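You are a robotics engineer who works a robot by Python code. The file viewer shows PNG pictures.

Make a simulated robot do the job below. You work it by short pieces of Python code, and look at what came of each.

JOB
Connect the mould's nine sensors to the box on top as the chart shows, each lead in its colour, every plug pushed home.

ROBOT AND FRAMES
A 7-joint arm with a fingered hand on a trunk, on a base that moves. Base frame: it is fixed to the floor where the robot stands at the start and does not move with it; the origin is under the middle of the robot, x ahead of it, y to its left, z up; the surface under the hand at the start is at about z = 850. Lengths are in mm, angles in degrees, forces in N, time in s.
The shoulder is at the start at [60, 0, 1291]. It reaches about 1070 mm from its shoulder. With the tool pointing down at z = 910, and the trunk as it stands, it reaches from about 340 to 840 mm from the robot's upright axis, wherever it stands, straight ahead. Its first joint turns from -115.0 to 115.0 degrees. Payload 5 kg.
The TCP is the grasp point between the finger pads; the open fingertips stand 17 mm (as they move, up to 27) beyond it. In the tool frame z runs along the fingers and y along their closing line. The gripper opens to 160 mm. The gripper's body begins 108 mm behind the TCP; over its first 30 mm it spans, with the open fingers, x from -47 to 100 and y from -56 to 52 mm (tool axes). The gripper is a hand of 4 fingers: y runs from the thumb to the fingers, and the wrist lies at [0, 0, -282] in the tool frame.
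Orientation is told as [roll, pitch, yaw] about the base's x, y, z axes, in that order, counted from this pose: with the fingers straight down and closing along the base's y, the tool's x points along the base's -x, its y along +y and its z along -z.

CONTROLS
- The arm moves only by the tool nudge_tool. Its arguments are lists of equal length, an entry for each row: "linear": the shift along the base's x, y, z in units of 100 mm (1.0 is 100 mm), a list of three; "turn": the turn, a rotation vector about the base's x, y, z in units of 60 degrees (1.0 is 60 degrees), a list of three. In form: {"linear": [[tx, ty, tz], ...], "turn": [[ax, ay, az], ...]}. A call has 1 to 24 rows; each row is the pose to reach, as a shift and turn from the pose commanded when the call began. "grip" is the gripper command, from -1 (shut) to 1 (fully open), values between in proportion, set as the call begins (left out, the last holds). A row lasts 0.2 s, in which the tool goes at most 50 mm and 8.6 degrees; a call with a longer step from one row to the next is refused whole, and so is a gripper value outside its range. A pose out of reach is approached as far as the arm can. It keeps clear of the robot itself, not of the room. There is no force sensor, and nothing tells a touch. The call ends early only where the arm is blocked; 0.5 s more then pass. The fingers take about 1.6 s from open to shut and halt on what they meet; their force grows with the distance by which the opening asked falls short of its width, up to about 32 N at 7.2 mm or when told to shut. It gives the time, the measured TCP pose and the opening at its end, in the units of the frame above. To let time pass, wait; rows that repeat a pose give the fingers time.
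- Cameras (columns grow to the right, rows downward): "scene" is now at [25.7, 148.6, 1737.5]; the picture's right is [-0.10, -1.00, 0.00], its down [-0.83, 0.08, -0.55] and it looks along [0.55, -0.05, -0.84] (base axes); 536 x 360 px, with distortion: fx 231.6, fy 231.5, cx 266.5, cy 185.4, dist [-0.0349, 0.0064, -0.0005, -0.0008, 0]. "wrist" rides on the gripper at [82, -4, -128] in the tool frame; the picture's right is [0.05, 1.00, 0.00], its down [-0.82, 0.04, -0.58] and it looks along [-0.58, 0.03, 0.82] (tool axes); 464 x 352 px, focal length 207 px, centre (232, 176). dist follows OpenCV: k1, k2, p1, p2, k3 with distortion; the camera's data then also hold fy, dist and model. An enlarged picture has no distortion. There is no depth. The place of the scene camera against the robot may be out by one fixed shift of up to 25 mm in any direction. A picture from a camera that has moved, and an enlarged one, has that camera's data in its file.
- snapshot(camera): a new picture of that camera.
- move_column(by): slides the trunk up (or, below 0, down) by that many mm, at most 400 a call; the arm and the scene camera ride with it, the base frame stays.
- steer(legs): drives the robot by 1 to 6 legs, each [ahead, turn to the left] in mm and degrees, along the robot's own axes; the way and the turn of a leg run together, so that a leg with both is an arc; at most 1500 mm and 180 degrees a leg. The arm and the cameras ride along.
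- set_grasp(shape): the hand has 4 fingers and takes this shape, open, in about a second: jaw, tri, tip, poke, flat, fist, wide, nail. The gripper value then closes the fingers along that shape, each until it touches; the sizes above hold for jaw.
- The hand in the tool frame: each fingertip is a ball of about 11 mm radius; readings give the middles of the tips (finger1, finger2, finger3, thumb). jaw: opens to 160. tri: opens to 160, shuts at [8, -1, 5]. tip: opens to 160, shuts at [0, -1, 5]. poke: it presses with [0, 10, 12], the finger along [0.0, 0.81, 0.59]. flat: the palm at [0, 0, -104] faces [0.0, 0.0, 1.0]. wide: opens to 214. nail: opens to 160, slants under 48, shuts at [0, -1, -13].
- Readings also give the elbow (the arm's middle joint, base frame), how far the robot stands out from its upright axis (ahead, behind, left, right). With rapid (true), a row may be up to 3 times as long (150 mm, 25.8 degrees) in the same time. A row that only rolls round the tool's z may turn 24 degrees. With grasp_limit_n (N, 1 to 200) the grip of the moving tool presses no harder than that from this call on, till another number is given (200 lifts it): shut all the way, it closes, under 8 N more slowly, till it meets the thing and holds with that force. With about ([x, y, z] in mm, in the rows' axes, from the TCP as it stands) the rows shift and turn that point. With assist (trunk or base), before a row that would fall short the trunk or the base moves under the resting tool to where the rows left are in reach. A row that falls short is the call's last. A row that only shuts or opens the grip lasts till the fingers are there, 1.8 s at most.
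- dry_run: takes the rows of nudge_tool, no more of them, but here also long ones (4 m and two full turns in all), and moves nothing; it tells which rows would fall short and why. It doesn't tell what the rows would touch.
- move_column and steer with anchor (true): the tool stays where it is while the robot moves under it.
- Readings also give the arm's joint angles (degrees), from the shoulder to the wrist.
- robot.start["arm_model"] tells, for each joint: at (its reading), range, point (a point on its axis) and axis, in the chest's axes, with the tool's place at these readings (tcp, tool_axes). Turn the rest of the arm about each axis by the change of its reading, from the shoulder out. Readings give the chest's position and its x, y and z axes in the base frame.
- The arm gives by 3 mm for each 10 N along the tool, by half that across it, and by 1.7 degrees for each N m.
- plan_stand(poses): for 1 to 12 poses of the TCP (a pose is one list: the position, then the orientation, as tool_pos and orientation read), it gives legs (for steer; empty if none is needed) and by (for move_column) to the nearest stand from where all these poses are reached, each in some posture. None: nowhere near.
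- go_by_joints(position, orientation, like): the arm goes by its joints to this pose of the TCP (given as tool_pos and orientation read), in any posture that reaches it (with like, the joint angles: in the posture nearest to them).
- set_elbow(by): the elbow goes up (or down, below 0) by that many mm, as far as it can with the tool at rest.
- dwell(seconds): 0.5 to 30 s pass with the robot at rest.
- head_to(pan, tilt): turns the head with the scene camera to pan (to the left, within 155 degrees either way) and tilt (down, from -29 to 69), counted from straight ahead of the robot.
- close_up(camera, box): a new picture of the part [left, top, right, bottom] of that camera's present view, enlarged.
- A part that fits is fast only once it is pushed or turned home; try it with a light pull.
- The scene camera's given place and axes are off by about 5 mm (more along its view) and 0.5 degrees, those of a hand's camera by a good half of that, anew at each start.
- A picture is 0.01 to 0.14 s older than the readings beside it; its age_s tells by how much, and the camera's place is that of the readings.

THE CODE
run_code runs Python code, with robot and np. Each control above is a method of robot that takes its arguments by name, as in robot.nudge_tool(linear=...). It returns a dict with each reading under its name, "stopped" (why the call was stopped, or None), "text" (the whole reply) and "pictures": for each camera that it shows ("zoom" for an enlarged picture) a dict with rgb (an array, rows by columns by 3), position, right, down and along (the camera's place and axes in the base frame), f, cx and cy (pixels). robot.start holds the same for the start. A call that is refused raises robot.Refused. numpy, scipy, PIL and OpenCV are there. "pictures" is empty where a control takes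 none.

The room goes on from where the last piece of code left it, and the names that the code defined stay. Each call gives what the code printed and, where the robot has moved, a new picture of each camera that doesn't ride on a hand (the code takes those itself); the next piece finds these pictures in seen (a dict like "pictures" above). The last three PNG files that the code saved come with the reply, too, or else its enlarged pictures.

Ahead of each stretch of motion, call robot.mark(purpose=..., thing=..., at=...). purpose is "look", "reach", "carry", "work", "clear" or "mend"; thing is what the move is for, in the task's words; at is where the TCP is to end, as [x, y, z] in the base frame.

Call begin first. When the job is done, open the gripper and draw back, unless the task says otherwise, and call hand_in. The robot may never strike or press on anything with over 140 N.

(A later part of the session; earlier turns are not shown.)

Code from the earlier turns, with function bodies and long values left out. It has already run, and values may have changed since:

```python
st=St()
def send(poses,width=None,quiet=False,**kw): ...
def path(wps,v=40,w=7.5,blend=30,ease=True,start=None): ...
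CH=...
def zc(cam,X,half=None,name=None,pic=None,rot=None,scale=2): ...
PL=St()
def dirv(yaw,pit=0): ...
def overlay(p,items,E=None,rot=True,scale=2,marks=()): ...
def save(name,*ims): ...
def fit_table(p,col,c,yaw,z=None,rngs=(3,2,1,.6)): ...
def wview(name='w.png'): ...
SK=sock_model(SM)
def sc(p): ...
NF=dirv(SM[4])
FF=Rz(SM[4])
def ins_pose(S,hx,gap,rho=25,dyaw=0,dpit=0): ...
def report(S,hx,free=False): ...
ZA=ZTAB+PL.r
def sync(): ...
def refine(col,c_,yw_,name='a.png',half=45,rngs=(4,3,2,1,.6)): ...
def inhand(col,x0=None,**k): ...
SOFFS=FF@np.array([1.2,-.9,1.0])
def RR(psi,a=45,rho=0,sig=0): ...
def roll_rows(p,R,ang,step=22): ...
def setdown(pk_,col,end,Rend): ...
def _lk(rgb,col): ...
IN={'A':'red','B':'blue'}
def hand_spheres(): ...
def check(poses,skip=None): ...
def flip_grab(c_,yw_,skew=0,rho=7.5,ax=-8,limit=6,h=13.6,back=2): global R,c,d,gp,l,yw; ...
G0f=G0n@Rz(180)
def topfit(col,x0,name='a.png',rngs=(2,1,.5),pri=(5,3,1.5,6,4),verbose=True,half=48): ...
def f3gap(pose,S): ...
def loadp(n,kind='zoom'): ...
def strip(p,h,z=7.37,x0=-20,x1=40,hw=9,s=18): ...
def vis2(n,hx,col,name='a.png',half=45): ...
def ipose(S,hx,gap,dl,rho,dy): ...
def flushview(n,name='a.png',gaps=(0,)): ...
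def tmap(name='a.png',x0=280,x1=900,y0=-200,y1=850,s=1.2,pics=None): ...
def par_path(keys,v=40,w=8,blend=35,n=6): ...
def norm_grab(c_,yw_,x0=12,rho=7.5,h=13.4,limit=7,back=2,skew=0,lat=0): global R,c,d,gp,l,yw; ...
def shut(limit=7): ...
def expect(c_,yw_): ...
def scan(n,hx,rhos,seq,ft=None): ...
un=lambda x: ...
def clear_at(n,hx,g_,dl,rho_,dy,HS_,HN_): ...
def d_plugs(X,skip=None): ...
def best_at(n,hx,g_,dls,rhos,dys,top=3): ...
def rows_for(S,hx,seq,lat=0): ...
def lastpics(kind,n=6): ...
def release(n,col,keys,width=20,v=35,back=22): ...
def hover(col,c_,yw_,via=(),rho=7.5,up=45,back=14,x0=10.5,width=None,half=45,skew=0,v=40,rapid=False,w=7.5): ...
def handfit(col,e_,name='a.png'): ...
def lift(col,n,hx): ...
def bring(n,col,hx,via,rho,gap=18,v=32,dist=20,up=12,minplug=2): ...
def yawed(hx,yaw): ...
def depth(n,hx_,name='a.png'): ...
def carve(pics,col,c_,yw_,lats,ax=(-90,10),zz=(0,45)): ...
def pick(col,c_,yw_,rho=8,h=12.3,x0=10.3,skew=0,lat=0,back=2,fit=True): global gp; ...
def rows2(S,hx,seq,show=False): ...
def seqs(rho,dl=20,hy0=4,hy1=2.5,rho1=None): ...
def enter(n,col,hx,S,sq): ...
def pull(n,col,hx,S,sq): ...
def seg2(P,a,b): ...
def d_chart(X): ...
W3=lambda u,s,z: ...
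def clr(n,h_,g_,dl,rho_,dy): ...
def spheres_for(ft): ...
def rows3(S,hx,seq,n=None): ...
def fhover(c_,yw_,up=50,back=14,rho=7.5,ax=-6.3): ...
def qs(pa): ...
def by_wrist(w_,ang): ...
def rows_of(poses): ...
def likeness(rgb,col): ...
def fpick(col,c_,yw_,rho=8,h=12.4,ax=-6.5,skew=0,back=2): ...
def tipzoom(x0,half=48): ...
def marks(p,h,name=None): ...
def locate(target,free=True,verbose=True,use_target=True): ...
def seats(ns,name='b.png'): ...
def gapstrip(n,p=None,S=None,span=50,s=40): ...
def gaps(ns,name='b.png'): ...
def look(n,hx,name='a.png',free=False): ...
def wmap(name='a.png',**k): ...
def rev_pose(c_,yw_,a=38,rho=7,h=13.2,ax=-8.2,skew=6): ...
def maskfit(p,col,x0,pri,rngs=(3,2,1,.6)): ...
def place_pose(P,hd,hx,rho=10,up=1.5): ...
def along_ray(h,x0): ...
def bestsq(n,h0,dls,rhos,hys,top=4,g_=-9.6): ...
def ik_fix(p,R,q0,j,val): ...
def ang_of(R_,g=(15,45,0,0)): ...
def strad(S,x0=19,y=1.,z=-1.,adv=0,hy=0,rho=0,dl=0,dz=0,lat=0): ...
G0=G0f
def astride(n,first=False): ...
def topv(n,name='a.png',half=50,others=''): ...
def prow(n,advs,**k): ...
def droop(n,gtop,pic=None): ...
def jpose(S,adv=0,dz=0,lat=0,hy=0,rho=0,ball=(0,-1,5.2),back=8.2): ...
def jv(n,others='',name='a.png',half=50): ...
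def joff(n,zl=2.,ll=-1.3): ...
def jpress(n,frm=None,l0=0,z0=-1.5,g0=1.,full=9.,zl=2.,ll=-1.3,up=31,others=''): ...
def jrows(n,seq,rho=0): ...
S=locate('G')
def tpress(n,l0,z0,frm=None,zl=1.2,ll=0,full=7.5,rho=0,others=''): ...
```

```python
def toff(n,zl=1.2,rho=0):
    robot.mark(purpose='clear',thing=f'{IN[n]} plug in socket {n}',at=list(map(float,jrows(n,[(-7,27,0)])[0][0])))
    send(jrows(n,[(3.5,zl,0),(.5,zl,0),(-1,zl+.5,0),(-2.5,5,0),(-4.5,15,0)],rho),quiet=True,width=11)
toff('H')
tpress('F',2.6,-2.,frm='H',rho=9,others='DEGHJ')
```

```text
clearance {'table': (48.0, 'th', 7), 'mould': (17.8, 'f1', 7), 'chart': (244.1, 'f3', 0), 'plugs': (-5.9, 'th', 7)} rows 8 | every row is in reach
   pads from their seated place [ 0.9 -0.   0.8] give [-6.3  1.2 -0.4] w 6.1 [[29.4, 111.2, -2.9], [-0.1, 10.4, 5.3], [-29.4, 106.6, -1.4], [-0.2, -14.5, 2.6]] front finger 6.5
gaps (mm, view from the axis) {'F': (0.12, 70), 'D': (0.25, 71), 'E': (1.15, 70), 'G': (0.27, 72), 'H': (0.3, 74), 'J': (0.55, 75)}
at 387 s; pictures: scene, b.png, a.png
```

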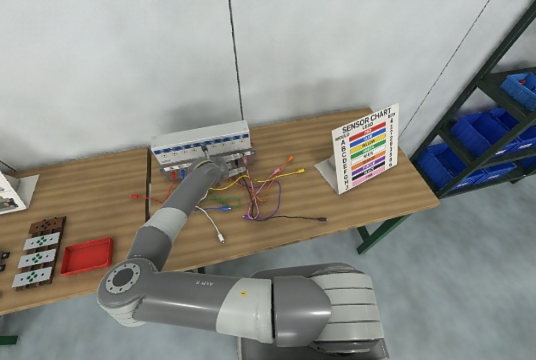

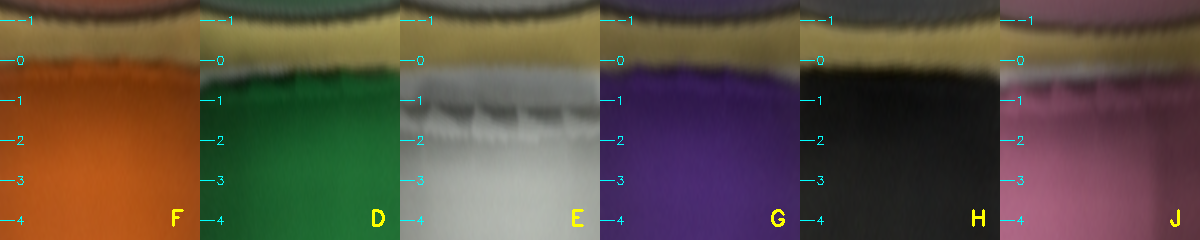

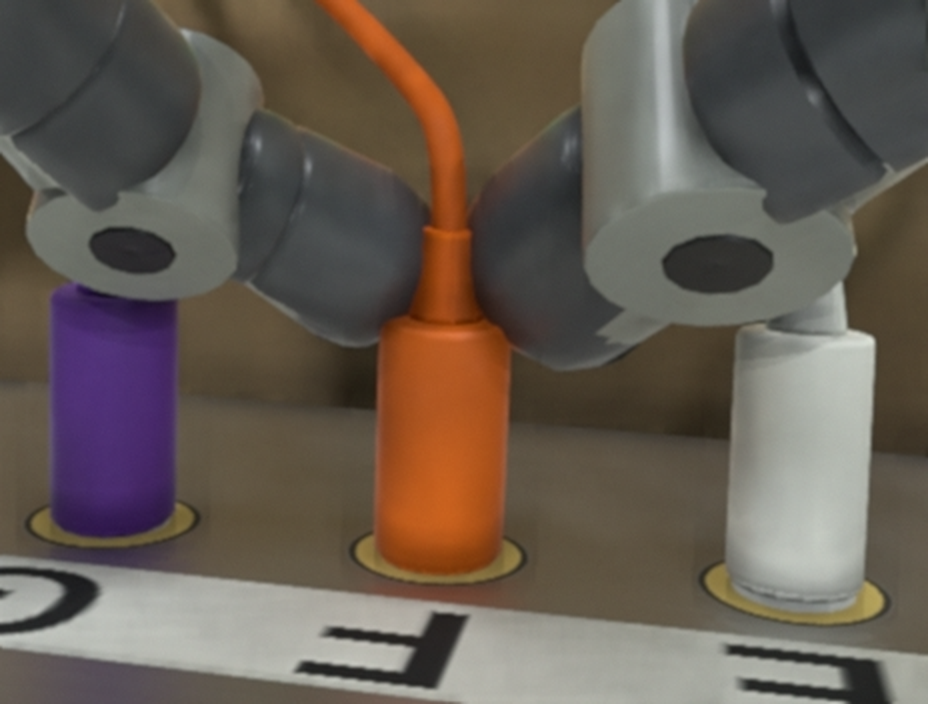

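```python
toff('F',rho=9)
AJ=35
tpress('E',0.3,-2.,frm='F',rho=4,others='BCDFGHJ')
```

```text
clearance {'table': (49.5, 'th', 5), 'mould': (15.4, 'f1', 5), 'chart': (322.8, 'f3', 0), 'plugs': (-6.3, 'th', 5)} rows 6 | every row is in reach
   pads from their seated place [1.6 0.1 0.6] give [-6.5  0.9 -0. ] w 4.3 [[30.0, 114.4, -6.6], [0.0, 11.7, 6.1], [-30.2, 117.2, -7.7], [-0.4, -13.9, 4.8]] front finger 5.5
gaps (mm, view from the axis) {'E': (-0.03, 75), 'B': (0.45, 77), 'C': (0.62, 76), 'D': (0.17, 75), 'F': (0.22, 75), 'G': (0.37, 77), 'H': (0.37, 78), 'J': (1.75, 80)}
at 392 s; pictures: scene, b.png, a.png
```

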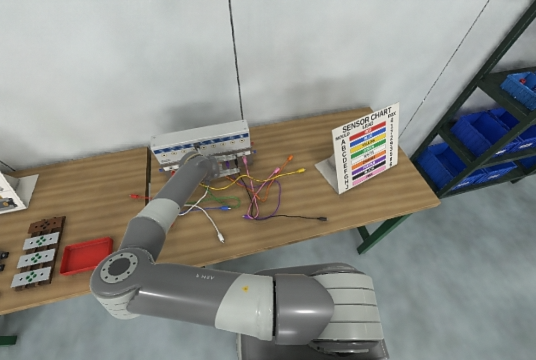

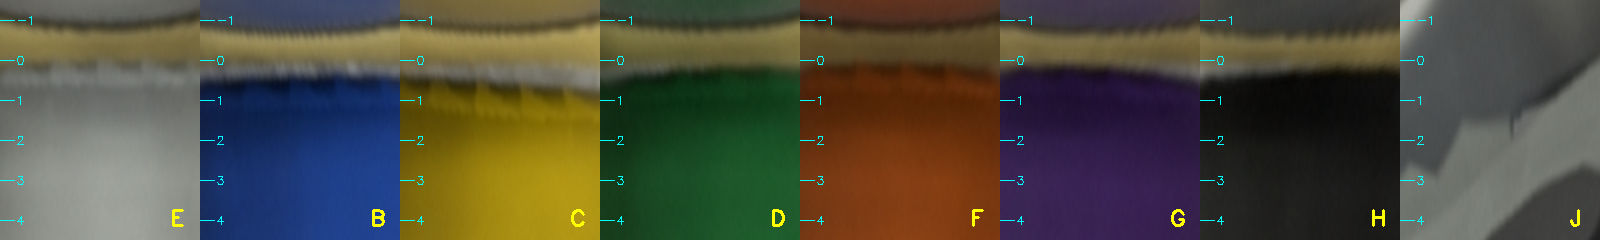

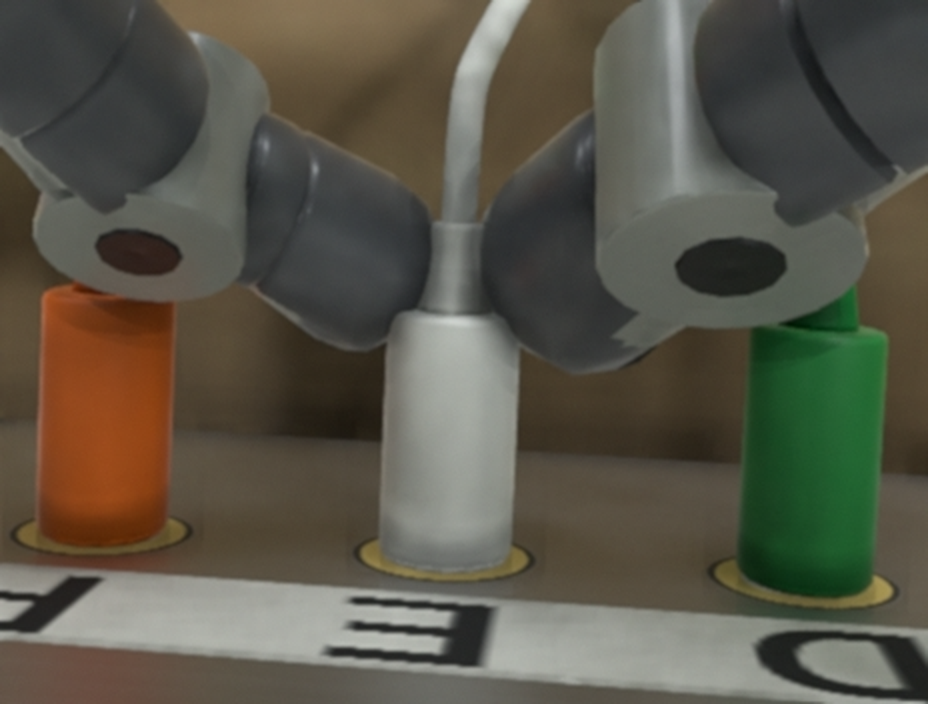

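```python
robot.mark(purpose='clear',thing='white plug in socket E',at=list(map(float,jrows('E',[(-45,62,-20)])[0][0])))
pre=jrows('E',[(3.5,1.2,0),(.5,1.2,0),(-1,1.7,0),(-2.5,5,0),(-4.5,15,0)],4)
send(pre+path(jrows('E',[(-12,36,-3),(-45,62,-20)],4),start=pre[-1],v=25,blend=15),quiet=True,width=11)
S=locate('E'); gaps('ABCDEFGHJ')
r=robot.set_grasp(shape='nail'); st.last=r
tmap('c.png',280,860,-320,760,1.0)
p=sc(zc('scene',np.array([671,-95,ZA]),half=25)); q=fit_table(p,'yellow',[671,-95],-82); print(q[0],q[1],q[3]); save('a.png',overlay(p,[(q[0],dirv(q[1]))],q[2][0]))
cy,ywy=q[0],q[1]
```

```text
socket E shift [-0.2, 0.26, -0.23, -0.17, -0.05, -0.04] sd [0.03, 0.02, 0.05] {'A': (31, [0.4, -0.9]), 'B': (27, [0.4, -0.9]), 'C': (37, [0.4, -0.8]), 'D': (31, [0.4, -0.8]), 'E': (30, [0.3, -0.7]), 'F': (29, [0.2, -0.7]), 'G': (26, [0.1, -0.6]), '7': (42, [0.3, -0.3]), 'H': (27, [-0.1, -0.6]), '8': (48, [0.2, -0.2]), 'J': (26, [-0.1, -0.2])}
gaps (mm, view from the axis) {'A': (0.75, 71), 'B': (0.47, 70), 'C': (0.75, 69), 'D': (0.27, 68), 'E': (0.05, 67), 'F': (0.32, 67), 'G': (0.35, 68), 'H': (0.55, 69), 'J': (0.55, 71)}
[668.8 -92.3 856.6] -75.48878260722192 0.0665944472836433
at 395 s; pictures: scene, b.png, c.png, a.png
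```

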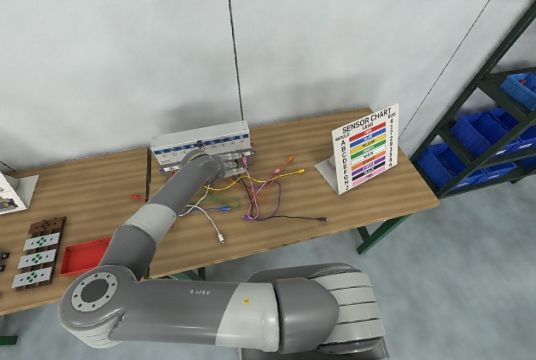

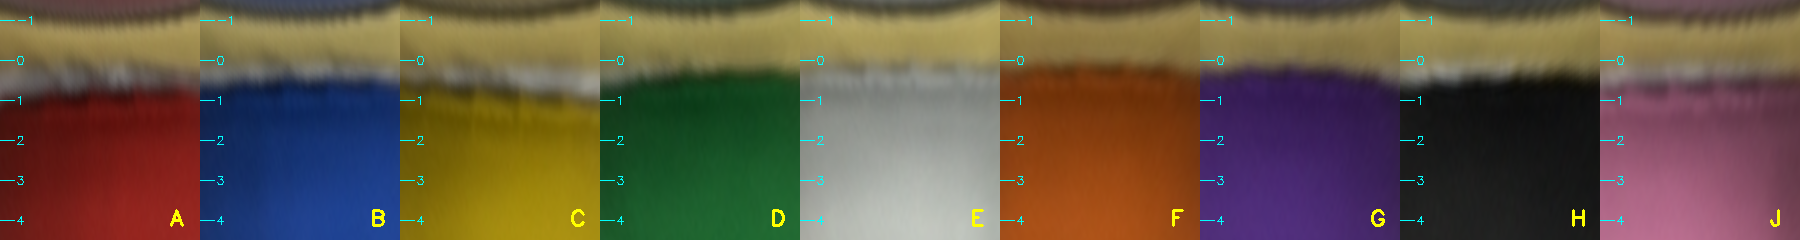

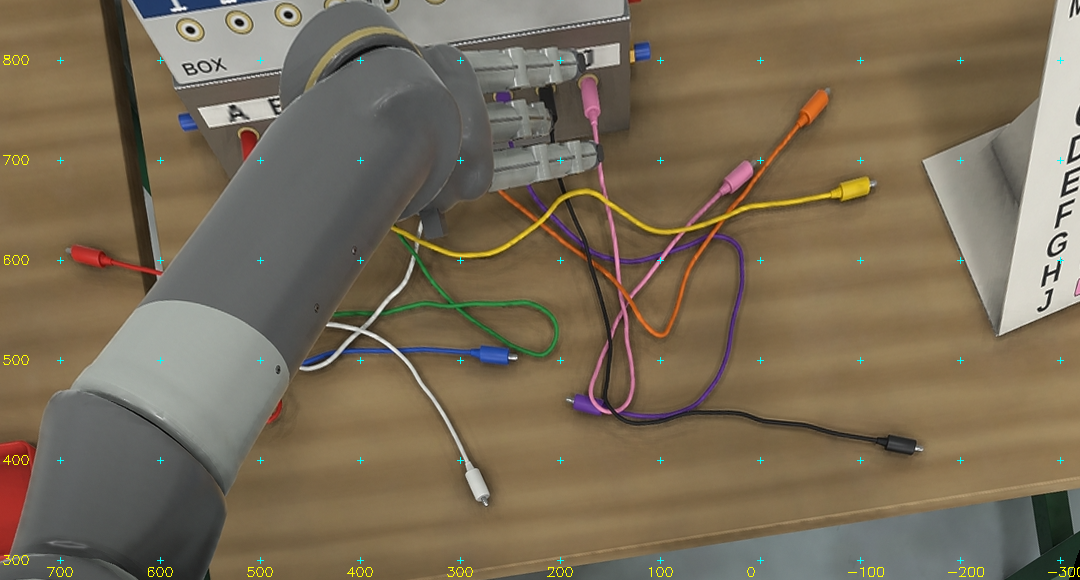

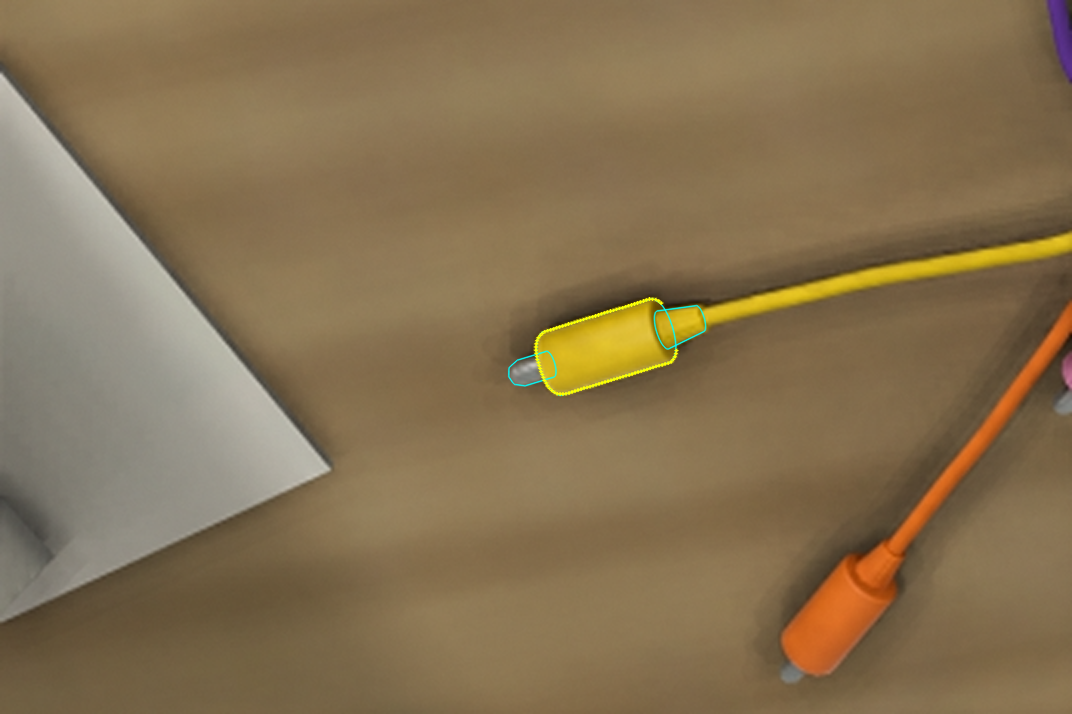

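```python
FT22=[[30,124.5,-14.5],[0,20.5,-11],[-30,124.5,-14.5],[0,-24.5,-14]]
FTS=[[30,95,4.5],[0,12.5,-11],[-30,95,4.5],[0,-17.5,-13.5]]
def withft(ft,fn):
    keep=st.last; st.last=dict(keep); st.last['fingertips']=ft
    try: return fn()
    finally: st.last=keep
hp_,g=fhover(cy,ywy,up=45,back=14,rho=8,ax=-7.5)
via=[(np.array([610,170,985.]),RR(-15,42,-6,180))]
pa=path(via+[hp_],v=42,w=7.5,blend=40); b=withft(FT22,lambda:check(pa+[g])); print(qs(pa)[::3].round(0))
HS_,HN_=withft(FTS,hand_spheres)
hf=np.array([10,3,0,0,0.])
for rho_ in (0,20,30,35,40,45):
    print(rho_,[ (hy,clr('7',yawed(hf,hy),-9.6,0,rho_,0)['m']) for hy in (0,2,4,7)])
```

```text
clearance {'table': (3.2, 'th', 13), 'mould': (34.0, 'arm', 13), 'chart': (83.9, 'th', 13), 'plugs': (55.3, 'th', 8)} rows 14 | every row is in reach
[[-91.  84. -74. 114.  99.  47.  37.]
 [-91.  87. -74. 120.  94.  38.  60.]
 [-83.  93. -74. 112.  73.  40.  93.]
 [-72. 102. -78. 100.  57.  54. 115.]
 [-58. 107. -82.  86.  46.  68. 129.]]
0 [(0, -12.3), (2, -8.9), (4, -5.4), (7, -0.2)]
20 [(0, -12.3), (2, -8.9), (4, -5.4), (7, -0.2)]
30 [(0, -0.0), (2, 0.5), (4, 1.9), (7, 5.1)]
35 [(0, 6.3), (2, 6.9), (4, 7.9), (7, 10.4)]
40 [(0, 12.2), (2, 12.7), (4, 13.7), (7, 15.7)]
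45 [(0, 17.4), (2, 18.0), (4, 18.9), (7, 18.3)]
at 395 s; pictures: scene
```

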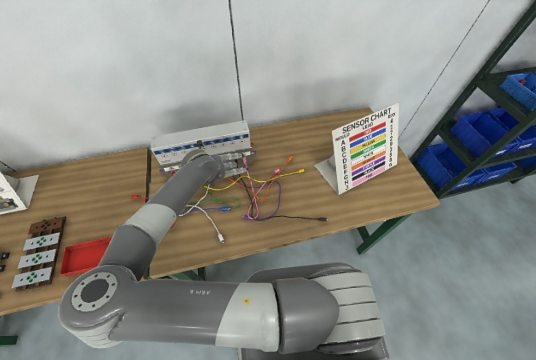

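```python
def fgo(col,c_,yw_,via=(),rho=8,ax=-7.5,up=45,back=14,skew=0,v=42,half=45,pre=(),width=22,w=7.5,rapid=False,fit=True):
    hp_,g=fhover(c_,yw_+skew,up=up,back=back,rho=rho,ax=ax)
    pa=list(pre)+path([(np.array(a,float),b) for a,b in via]+[hp_],v=v,w=w,blend=40,start=pre[-1] if len(pre) else None)
    b=withft(FT22,lambda:check(pa[len(pre):]+[g])); assert b['ok'] and b['mould'][0]>4 and b['chart'][0]>5 and b['plugs'][0]>3
    robot.mark(purpose='reach',thing=f'{col} plug',at=list(map(float,g[0])))
    r=send(pa,quiet=True,width=width,**(dict(rapid=True) if rapid else {})); print(r['width'],r['joint angles'],r['elbow']); wview()
    if fit: return refine(col,c_,yw_,half=half)
cy,ywy=fgo('yellow',cy,ywy,via)
```

```text
clearance {'table': (3.2, 'th', 13), 'mould': (34.0, 'arm', 13), 'chart': (83.9, 'th', 13), 'plugs': (55.3, 'th', 8)} rows 14 | every row is in reach
20.0 [-58.3, 104.1, -78.5, 87.0, 43.1, 64.2, 131.6] [287.8, 295.6, 1190.6]
yellow at [668.9 -93.4 856.6] -75.5 moved [ 1.1 -0.1  0. ] res 0.50 101 | free [-1.1  0.4  3. ] -75.5 0.19
at 399 s; pictures: scene, w.png, a.png
```

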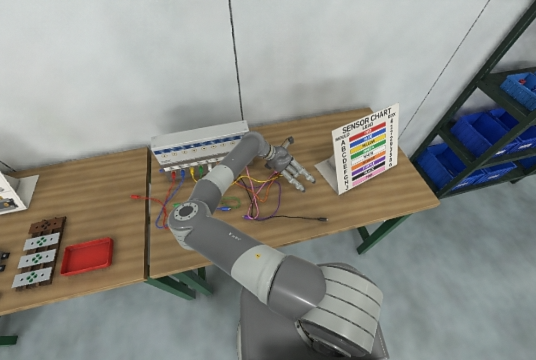

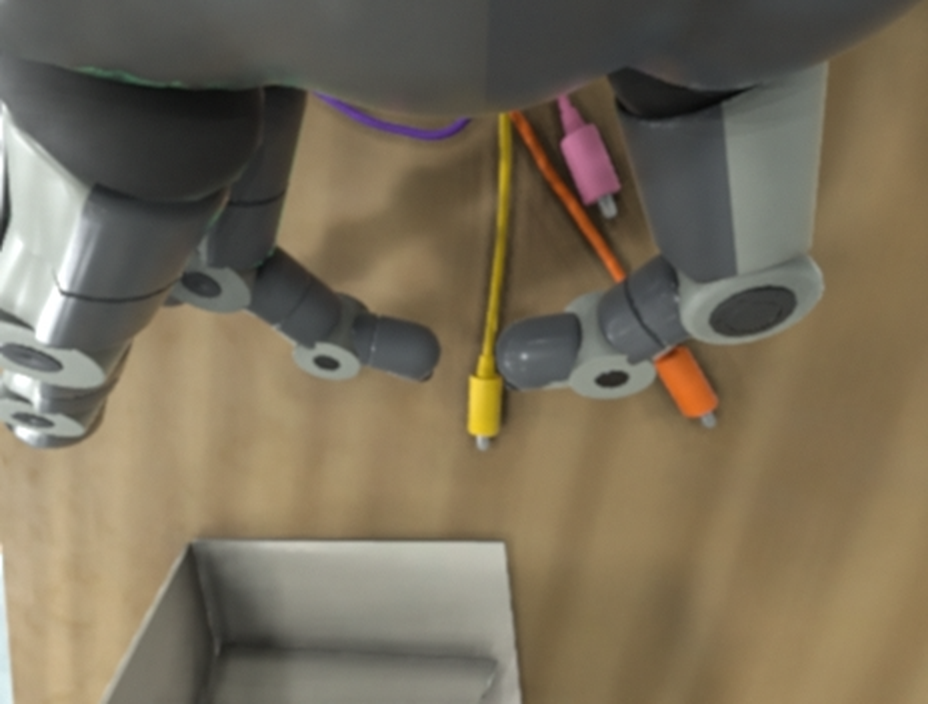

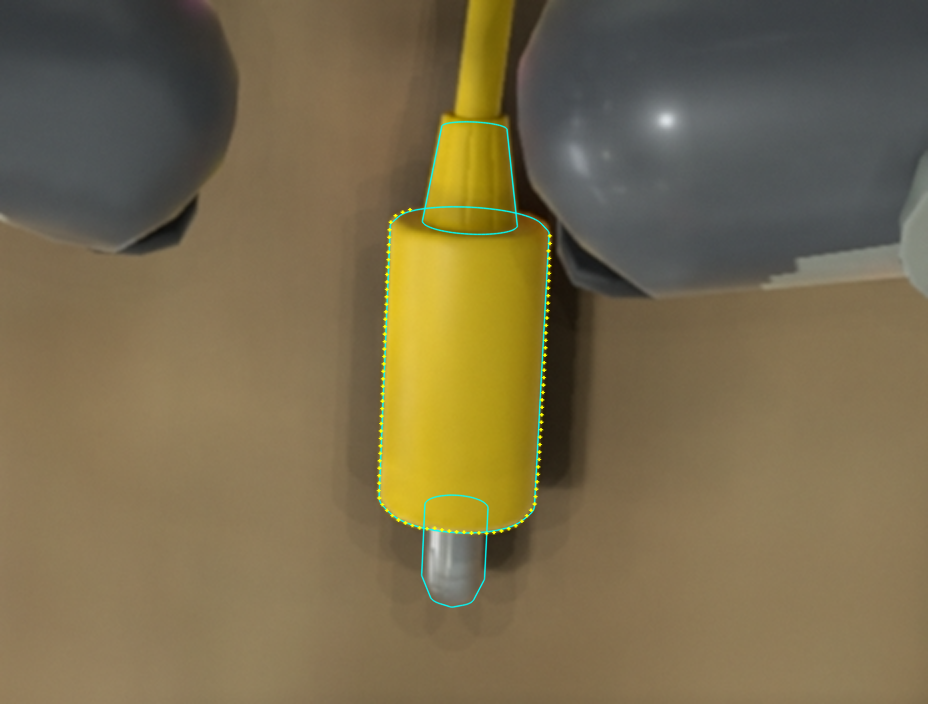

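```python
hx=fpick('yellow',cy,ywy,rho=8,h=12.4,ax=-7.5)
```

```text
clearance {'table': (-0.5, 'f3', 5), 'mould': (33.3, 'arm', 4), 'chart': (82.1, 'th', 5), 'plugs': (85.7, 'wrist', 5)} rows 6 | every row is in reach
off [0.2 0.6 2.7] rot [-0.06, -0.09, -0.06]
tips [[1.6, -122.0, 58.6], [-18.2, -21.7, 20.9], [-40.6, -126.1, 15.3], [-18.5, 22.3, 16.4]]
off [-0.6 -0.3  2. ] rot [-0.64, 0.05, -0.11]
tips [[12.2, -102.3, 45.5], [-18.2, -14.5, 18.3], [-36.4, -121.5, 10.6], [-19.3, 15.7, 15.0]]
w 6.6
expected [9.6 3.3 0.2 0.1 0.1]
top fit [9.45, 2.91, 0.72, 0.12, -0.53, 0.52] sd [0.31, 0.02, 0.86, 0.19, 0.92, 0.29] res 0.15 120
at 402 s; pictures: scene, b.png, a.png
```

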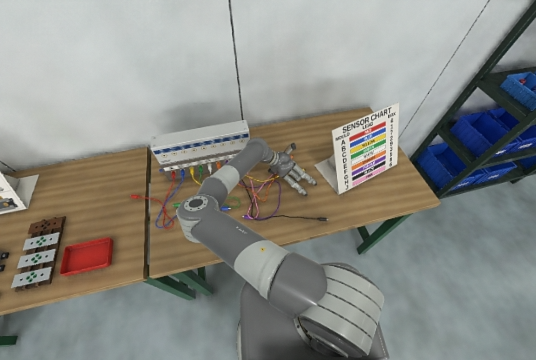

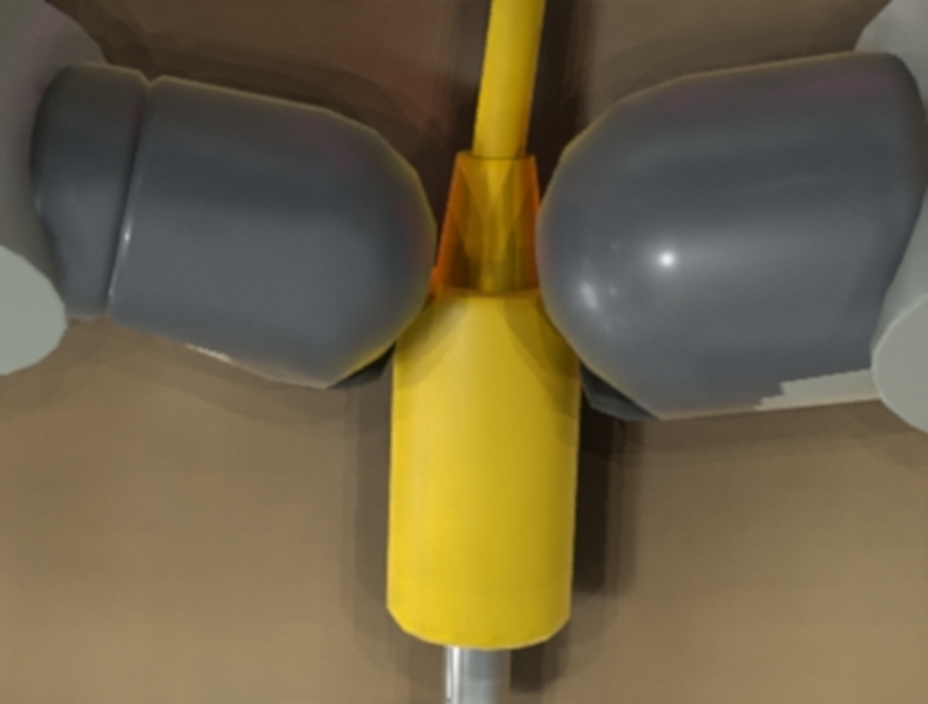

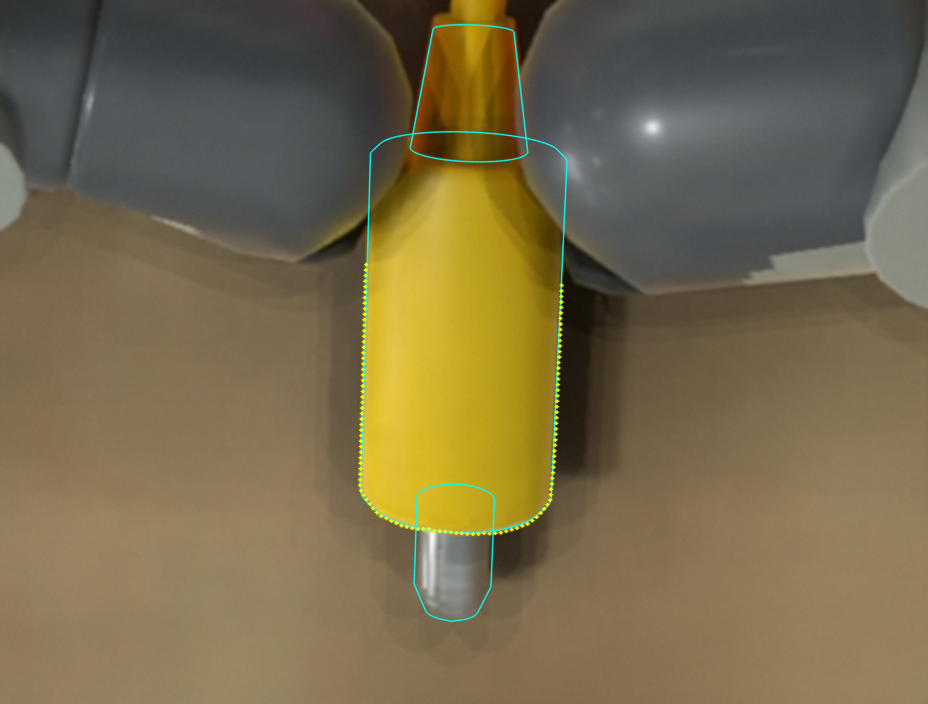

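```python
hx=lift('yellow','7',hx)
```

```text
w 3.7 [[29.9, 95.5, 4.0], [0.2, 13.0, -11.3], [-29.7, 103.3, 0.4], [-0.2, -16.7, -13.7]]
top fit [9.93, 2.64, 0.56, -0.12, -0.73, -0.01] sd [0.33, 0.03, 0.89, 0.19, 1.16, 0.27] res 0.09 120
at 403 s; pictures: scene, a.png
```

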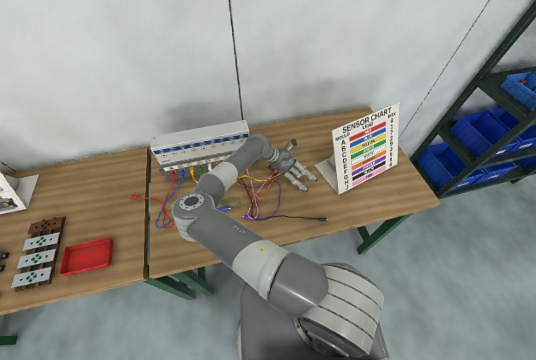

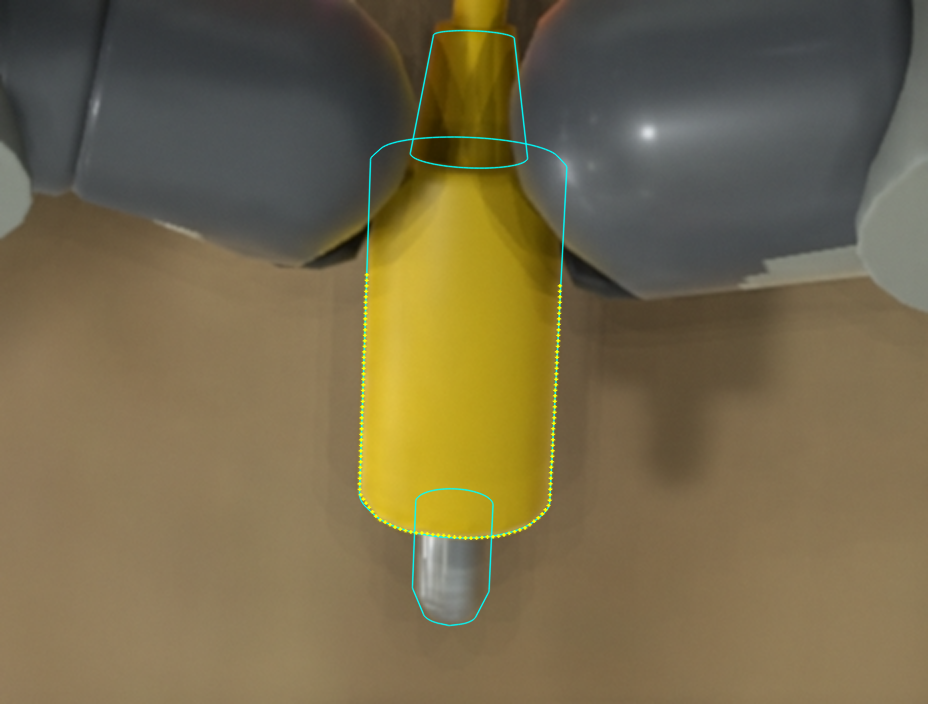

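```python
def bring2(n,col,hx,via,rho,dyaw=0,gap=16,v=34,dist=28,up=0,minplug=2,go=True):
    sg=-1 if G0 is G0f else 1
    p1,R1=ins_pose(SK[n]+(SOFFS if sg>0 else np.array([.2,.7,-.3])),hx,gap,rho=rho*sg,dyaw=dyaw*sg)
    pa=path([(np.array(a,float),b) for a,b in via]+[(p1-NF*dist+[0,0,up],R1),(p1,R1)],v=v,w=7.5,blend=35)
    b=check(pa); print(qs(pa)[-1].round(0)); assert b['ok'] and b['plugs'][0]>minplug and b['mould'][0]>5 and b['chart'][0]>8 and b['table'][0]>3
    if not go: return pa
    robot.mark(purpose='carry',thing=f'{col} plug to box socket {n}',at=list(map(float,p1)))
    r=send(pa,quiet=True); print('w',r['width'],r['fingertips'],r['joint angles'])
    h=topfit(col,hx,half=58,pri=(5,3,.6,6,1)) if sg<0 else inhand(col,hx); S=locate(n); report(S,h,True); sync(); wview()
    return h,S
hx[2]=-.2; hx[4]=-.3
via=[([650,-45,965],RR(-58,45,-14,180)),([625,120,1022],RR(-12,45,-28,180))]
hx,S=bring2('7','yellow',hx,via,36)
tmap('c.png',280,860,-320,760,1.0)
```

```text
clearance {'table': (23.0, 'f3', 0), 'mould': (19.9, 'f1', 14), 'chart': (76.2, 'f1', 1), 'plugs': (84.2, 'th', 14)} rows 15 | every row is in reach
[-88.  75. -63. 109.  38.   8.  89.]
w 2.1 [[30.0, 91.1, 5.9], [0.2, 13.0, -11.3], [-30.0, 92.1, 5.6], [-0.2, -16.7, -13.7]] [-88.3, 75.1, -63.7, 108.6, 37.2, 9.1, 89.0]
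top fit [10.86, 2.33, -1.11, -0.61, -1.03, -0.43] sd [0.38, 0.03, 1.06, 0.23, 1.01, 0.29] res 0.29 122
socket 7 shift [0.3, -0.92, -0.82, -0.22, -0.06, 0.12] sd [0.05, 0.05, 0.07] {'D': (33, [-1.4, -1.0]), '4': (29, [-1.0, -1.2]), 'E': (29, [-1.4, -0.6]), '5': (48, [-0.9, -0.9]), 'F': (22, [-1.2, -0.3]), '6': (48, [-0.8, -0.7]), 'G': (22, [-1.0, 0.1]), '7': (48, [-0.6, -0.4]), 'H': (19, [-0.7, 0.5]), '8': (48, [-0.3, -0.1])}
tip-socket (in,left,up) [-14.7   0.8   0.4] yaw -1.0 pitch -0.3 give [0.3 0.4 0.6] [-0.02, -0.02, -0.13] w 2.1
at 407 s; pictures: scene, a.png, w.png, c.png
```

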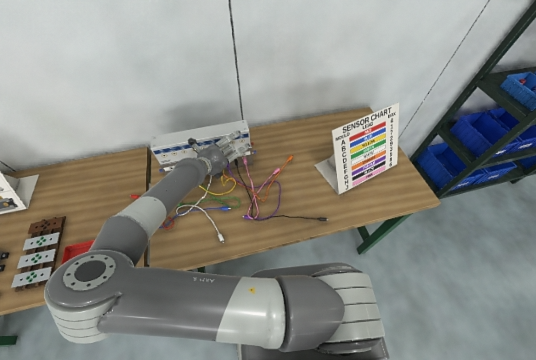

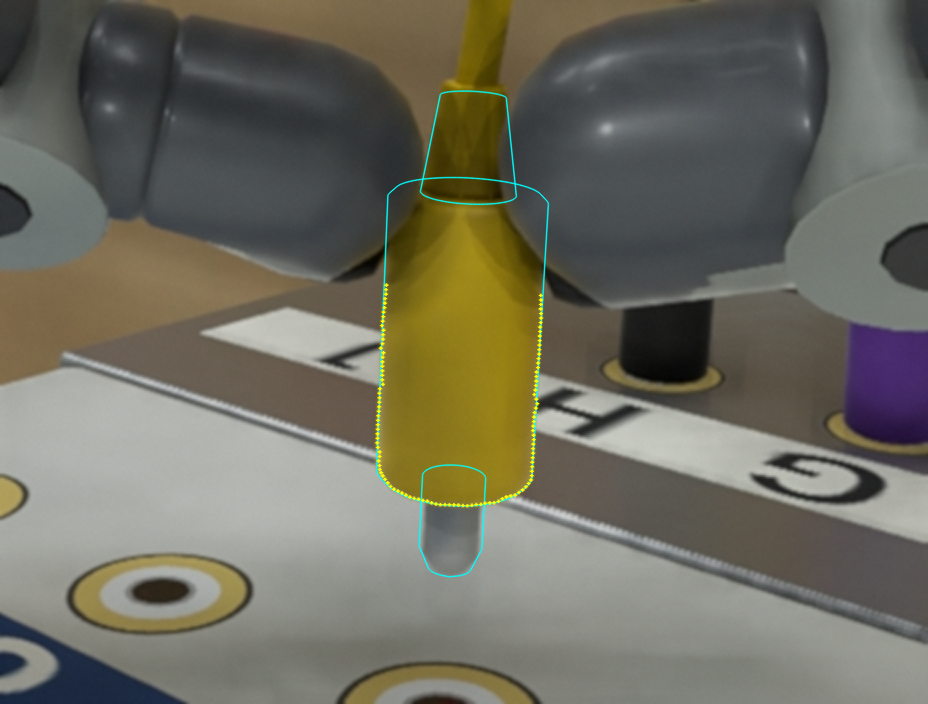

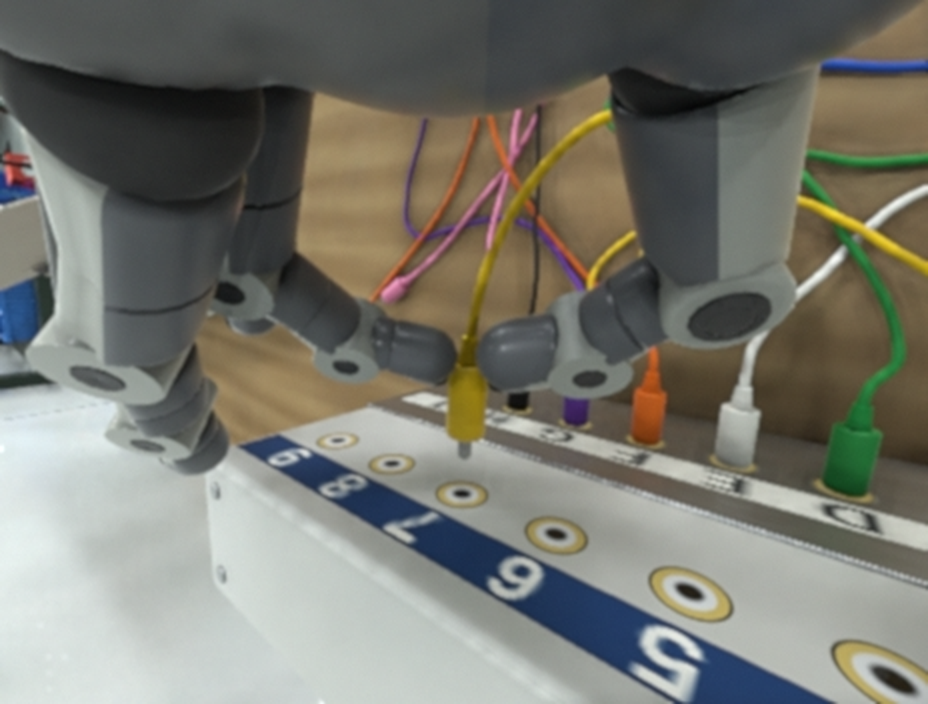

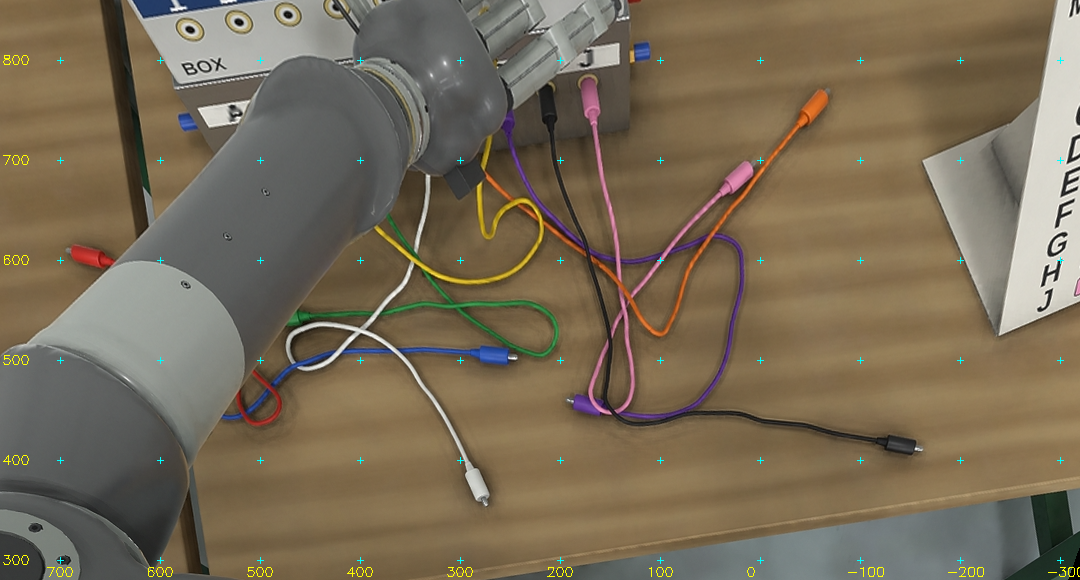

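```python
hx[2]=-.8; hx[4]=-.5; hx[0]-=.1
RHO=36
def brow(seq,hx_=None,S_=None): return rows3(S if S_ is None else S_,hx if hx_ is None else hx_,seq)
robot.mark(purpose='work',thing='push yellow plug into box socket 7',at=list(map(float,SK['7']-NF*25)))
hy0=hx[3]
send(brow([(8,0,.5,RHO,0,None,0),(2.5,0,.5,RHO,0,None,0),(0,0,.5,RHO,0,None,0),(-2.8,0,.5,RHO,0,None,0)]),quiet=True)
h2=vis2('7',hx,'yellow')
```

```text
top fit [11.73, 2.33, -2.82, -0.49, -0.43, -0.09] sd [0.34, 0.03, 0.92, 0.17, 1.07, 0.28] res 0.19 124
   tip-socket [ 1.6 -0.6 -0.6] yaw -0.8 pitch 0.7
   tip-socket [ 2.5 -1.7 -2.2] yaw -0.6 pitch 0.7
   give by sight [-1.2  0.7  0.8] by reading [-0.4  0.9  1.7] w 3.0 f -0.9
at 408 s; pictures: scene, a.png
```

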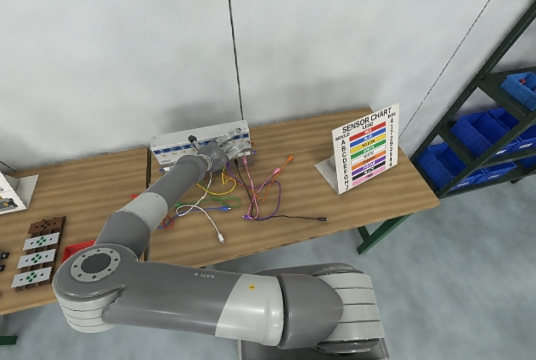

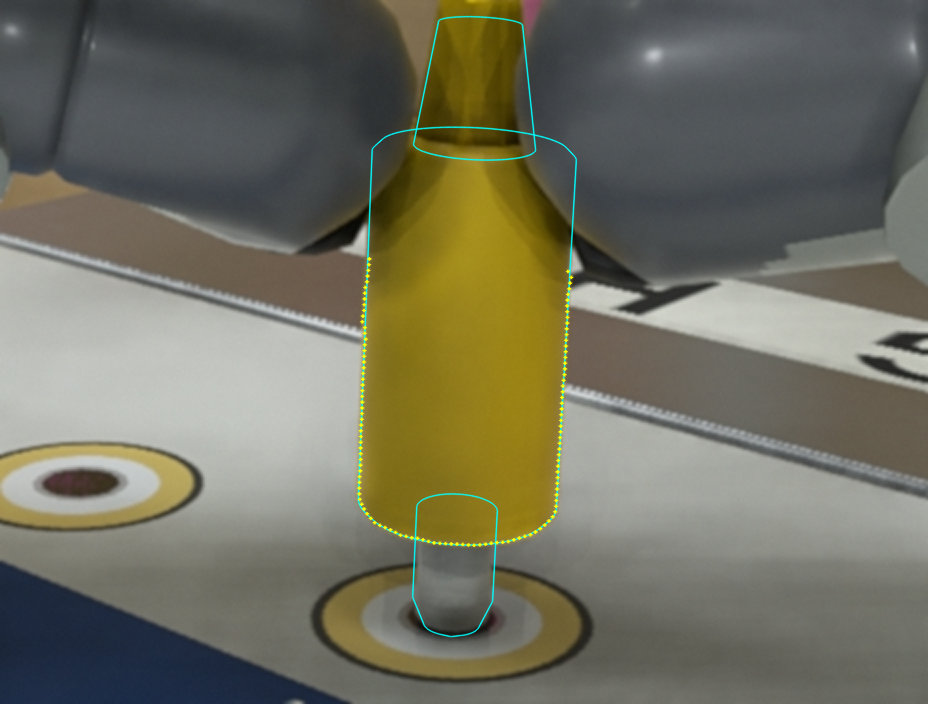

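```python
def bv(n,others='',name='a.png',half=50):
    IN[n]=CHB[n]; S_=locate(n,free=False,verbose=False,use_target=False); Rw=st.tR@G0.T; N=st.tp+Rw@(hx[:3]-dirv(hx[3],hx[4])*(hx[0]-.8)); v=(N-S_)@FF
    print('   nails from socket',v.round(1),'depth %.1f'%(v[0]+hx[0]-.8+PL.L/2+PL.pin),'give',((st.tp-st.p-st.dp)@FF).round(1),'w',st.last['width'])
    gaps(n+others)
    if name: zc('wrist',S_-NF*18,half=half,name=name)
print(CH)
CHB={'4':'red','1':'blue','7':'yellow','2':'green','9':'white','3':'orange','5':'purple','8':'black','6':'pink'}
send(brow([(-5.5,0,.5,RHO,0,None,0),(-8.5,0,.5,RHO,0,None,0),(-12,0,.5,RHO,0,None,0),(-15.5,0,.5,RHO,0,None,0)]),quiet=True)
bv('7')
```

```text
{'red': ('A', '4'), 'blue': ('B', '1'), 'yellow': ('C', '7'), 'green': ('D', '2'), 'white': ('E', '9'), 'orange': ('F', '3'), 'purple': ('G', '5'), 'black': ('H', '8'), 'pink': ('J', '6')}
   nails from socket [-24.    0.6  -0.2] depth 9.8 give [-6.1  0.5  0.4] w 3.0
gaps (mm, view from the axis) {'7': (0.45, 68)}
at 409 s; pictures: scene, b.png, a.png
```

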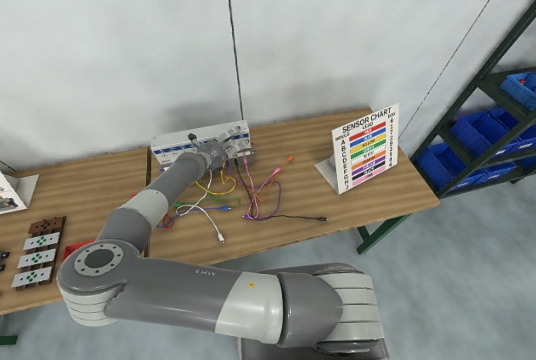

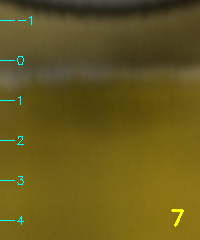

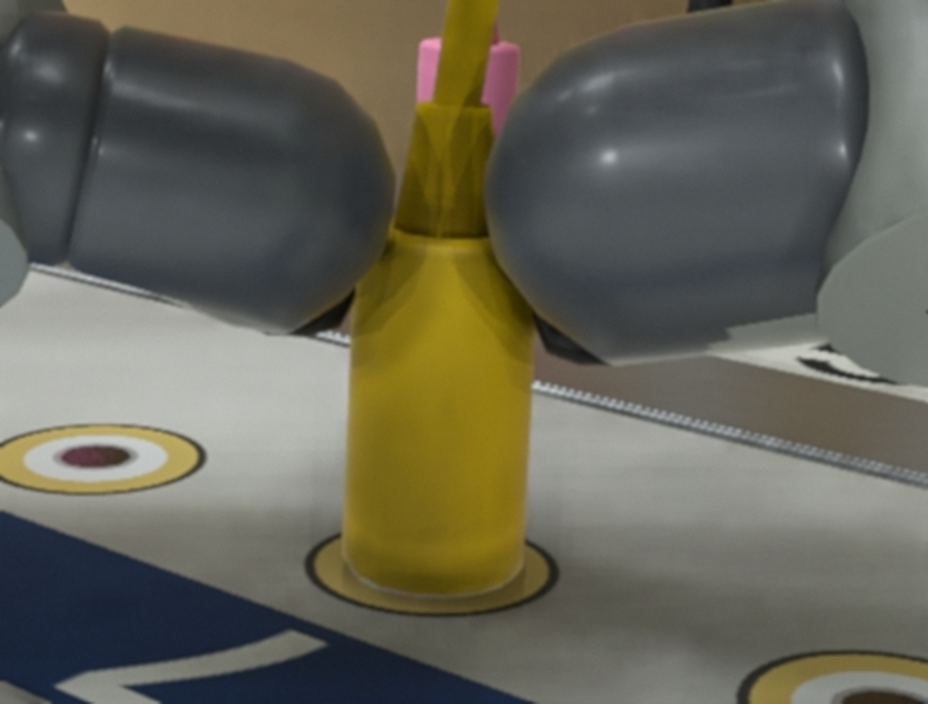

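```python
send(brow([(-17.5,0,.5,RHO,.9,None,-.5)]),quiet=True); bv('7',name=None)
robot.mark(purpose='work',thing='light pull on yellow plug in box socket 7',at=list(map(float,SK['7']-NF*26)))
send(brow([(-12.5,0,.5,RHO,.5,None,-.3),(-8,0,.5,RHO,.3,None,-.2)]),quiet=True); bv('7','CDEFGH')
p=sc(zc('scene',np.array([414,-142,ZA]),half=25,name='c.png'))
```

```text
nails from socket [-23.8   0.6  -0.1] depth 10.0 give [-7.8  0.9 -0.4] w 3.0
gaps (mm, view from the axis) {'7': (-0.85, 68)}
   nails from socket [-24.3   0.4  -0. ] depth 9.5 give [ 0.8 -0.4  0.3] w 2.6
gaps (mm, view from the axis) {'7': (0.5, 68), 'D': (0.52, 75), 'E': (0.12, 75), 'F': (0.37, 76), 'G': (2.6, 76), 'H': (-0.48, 77)}
at 411 s; pictures: scene, b.png, a.png, c.png
```

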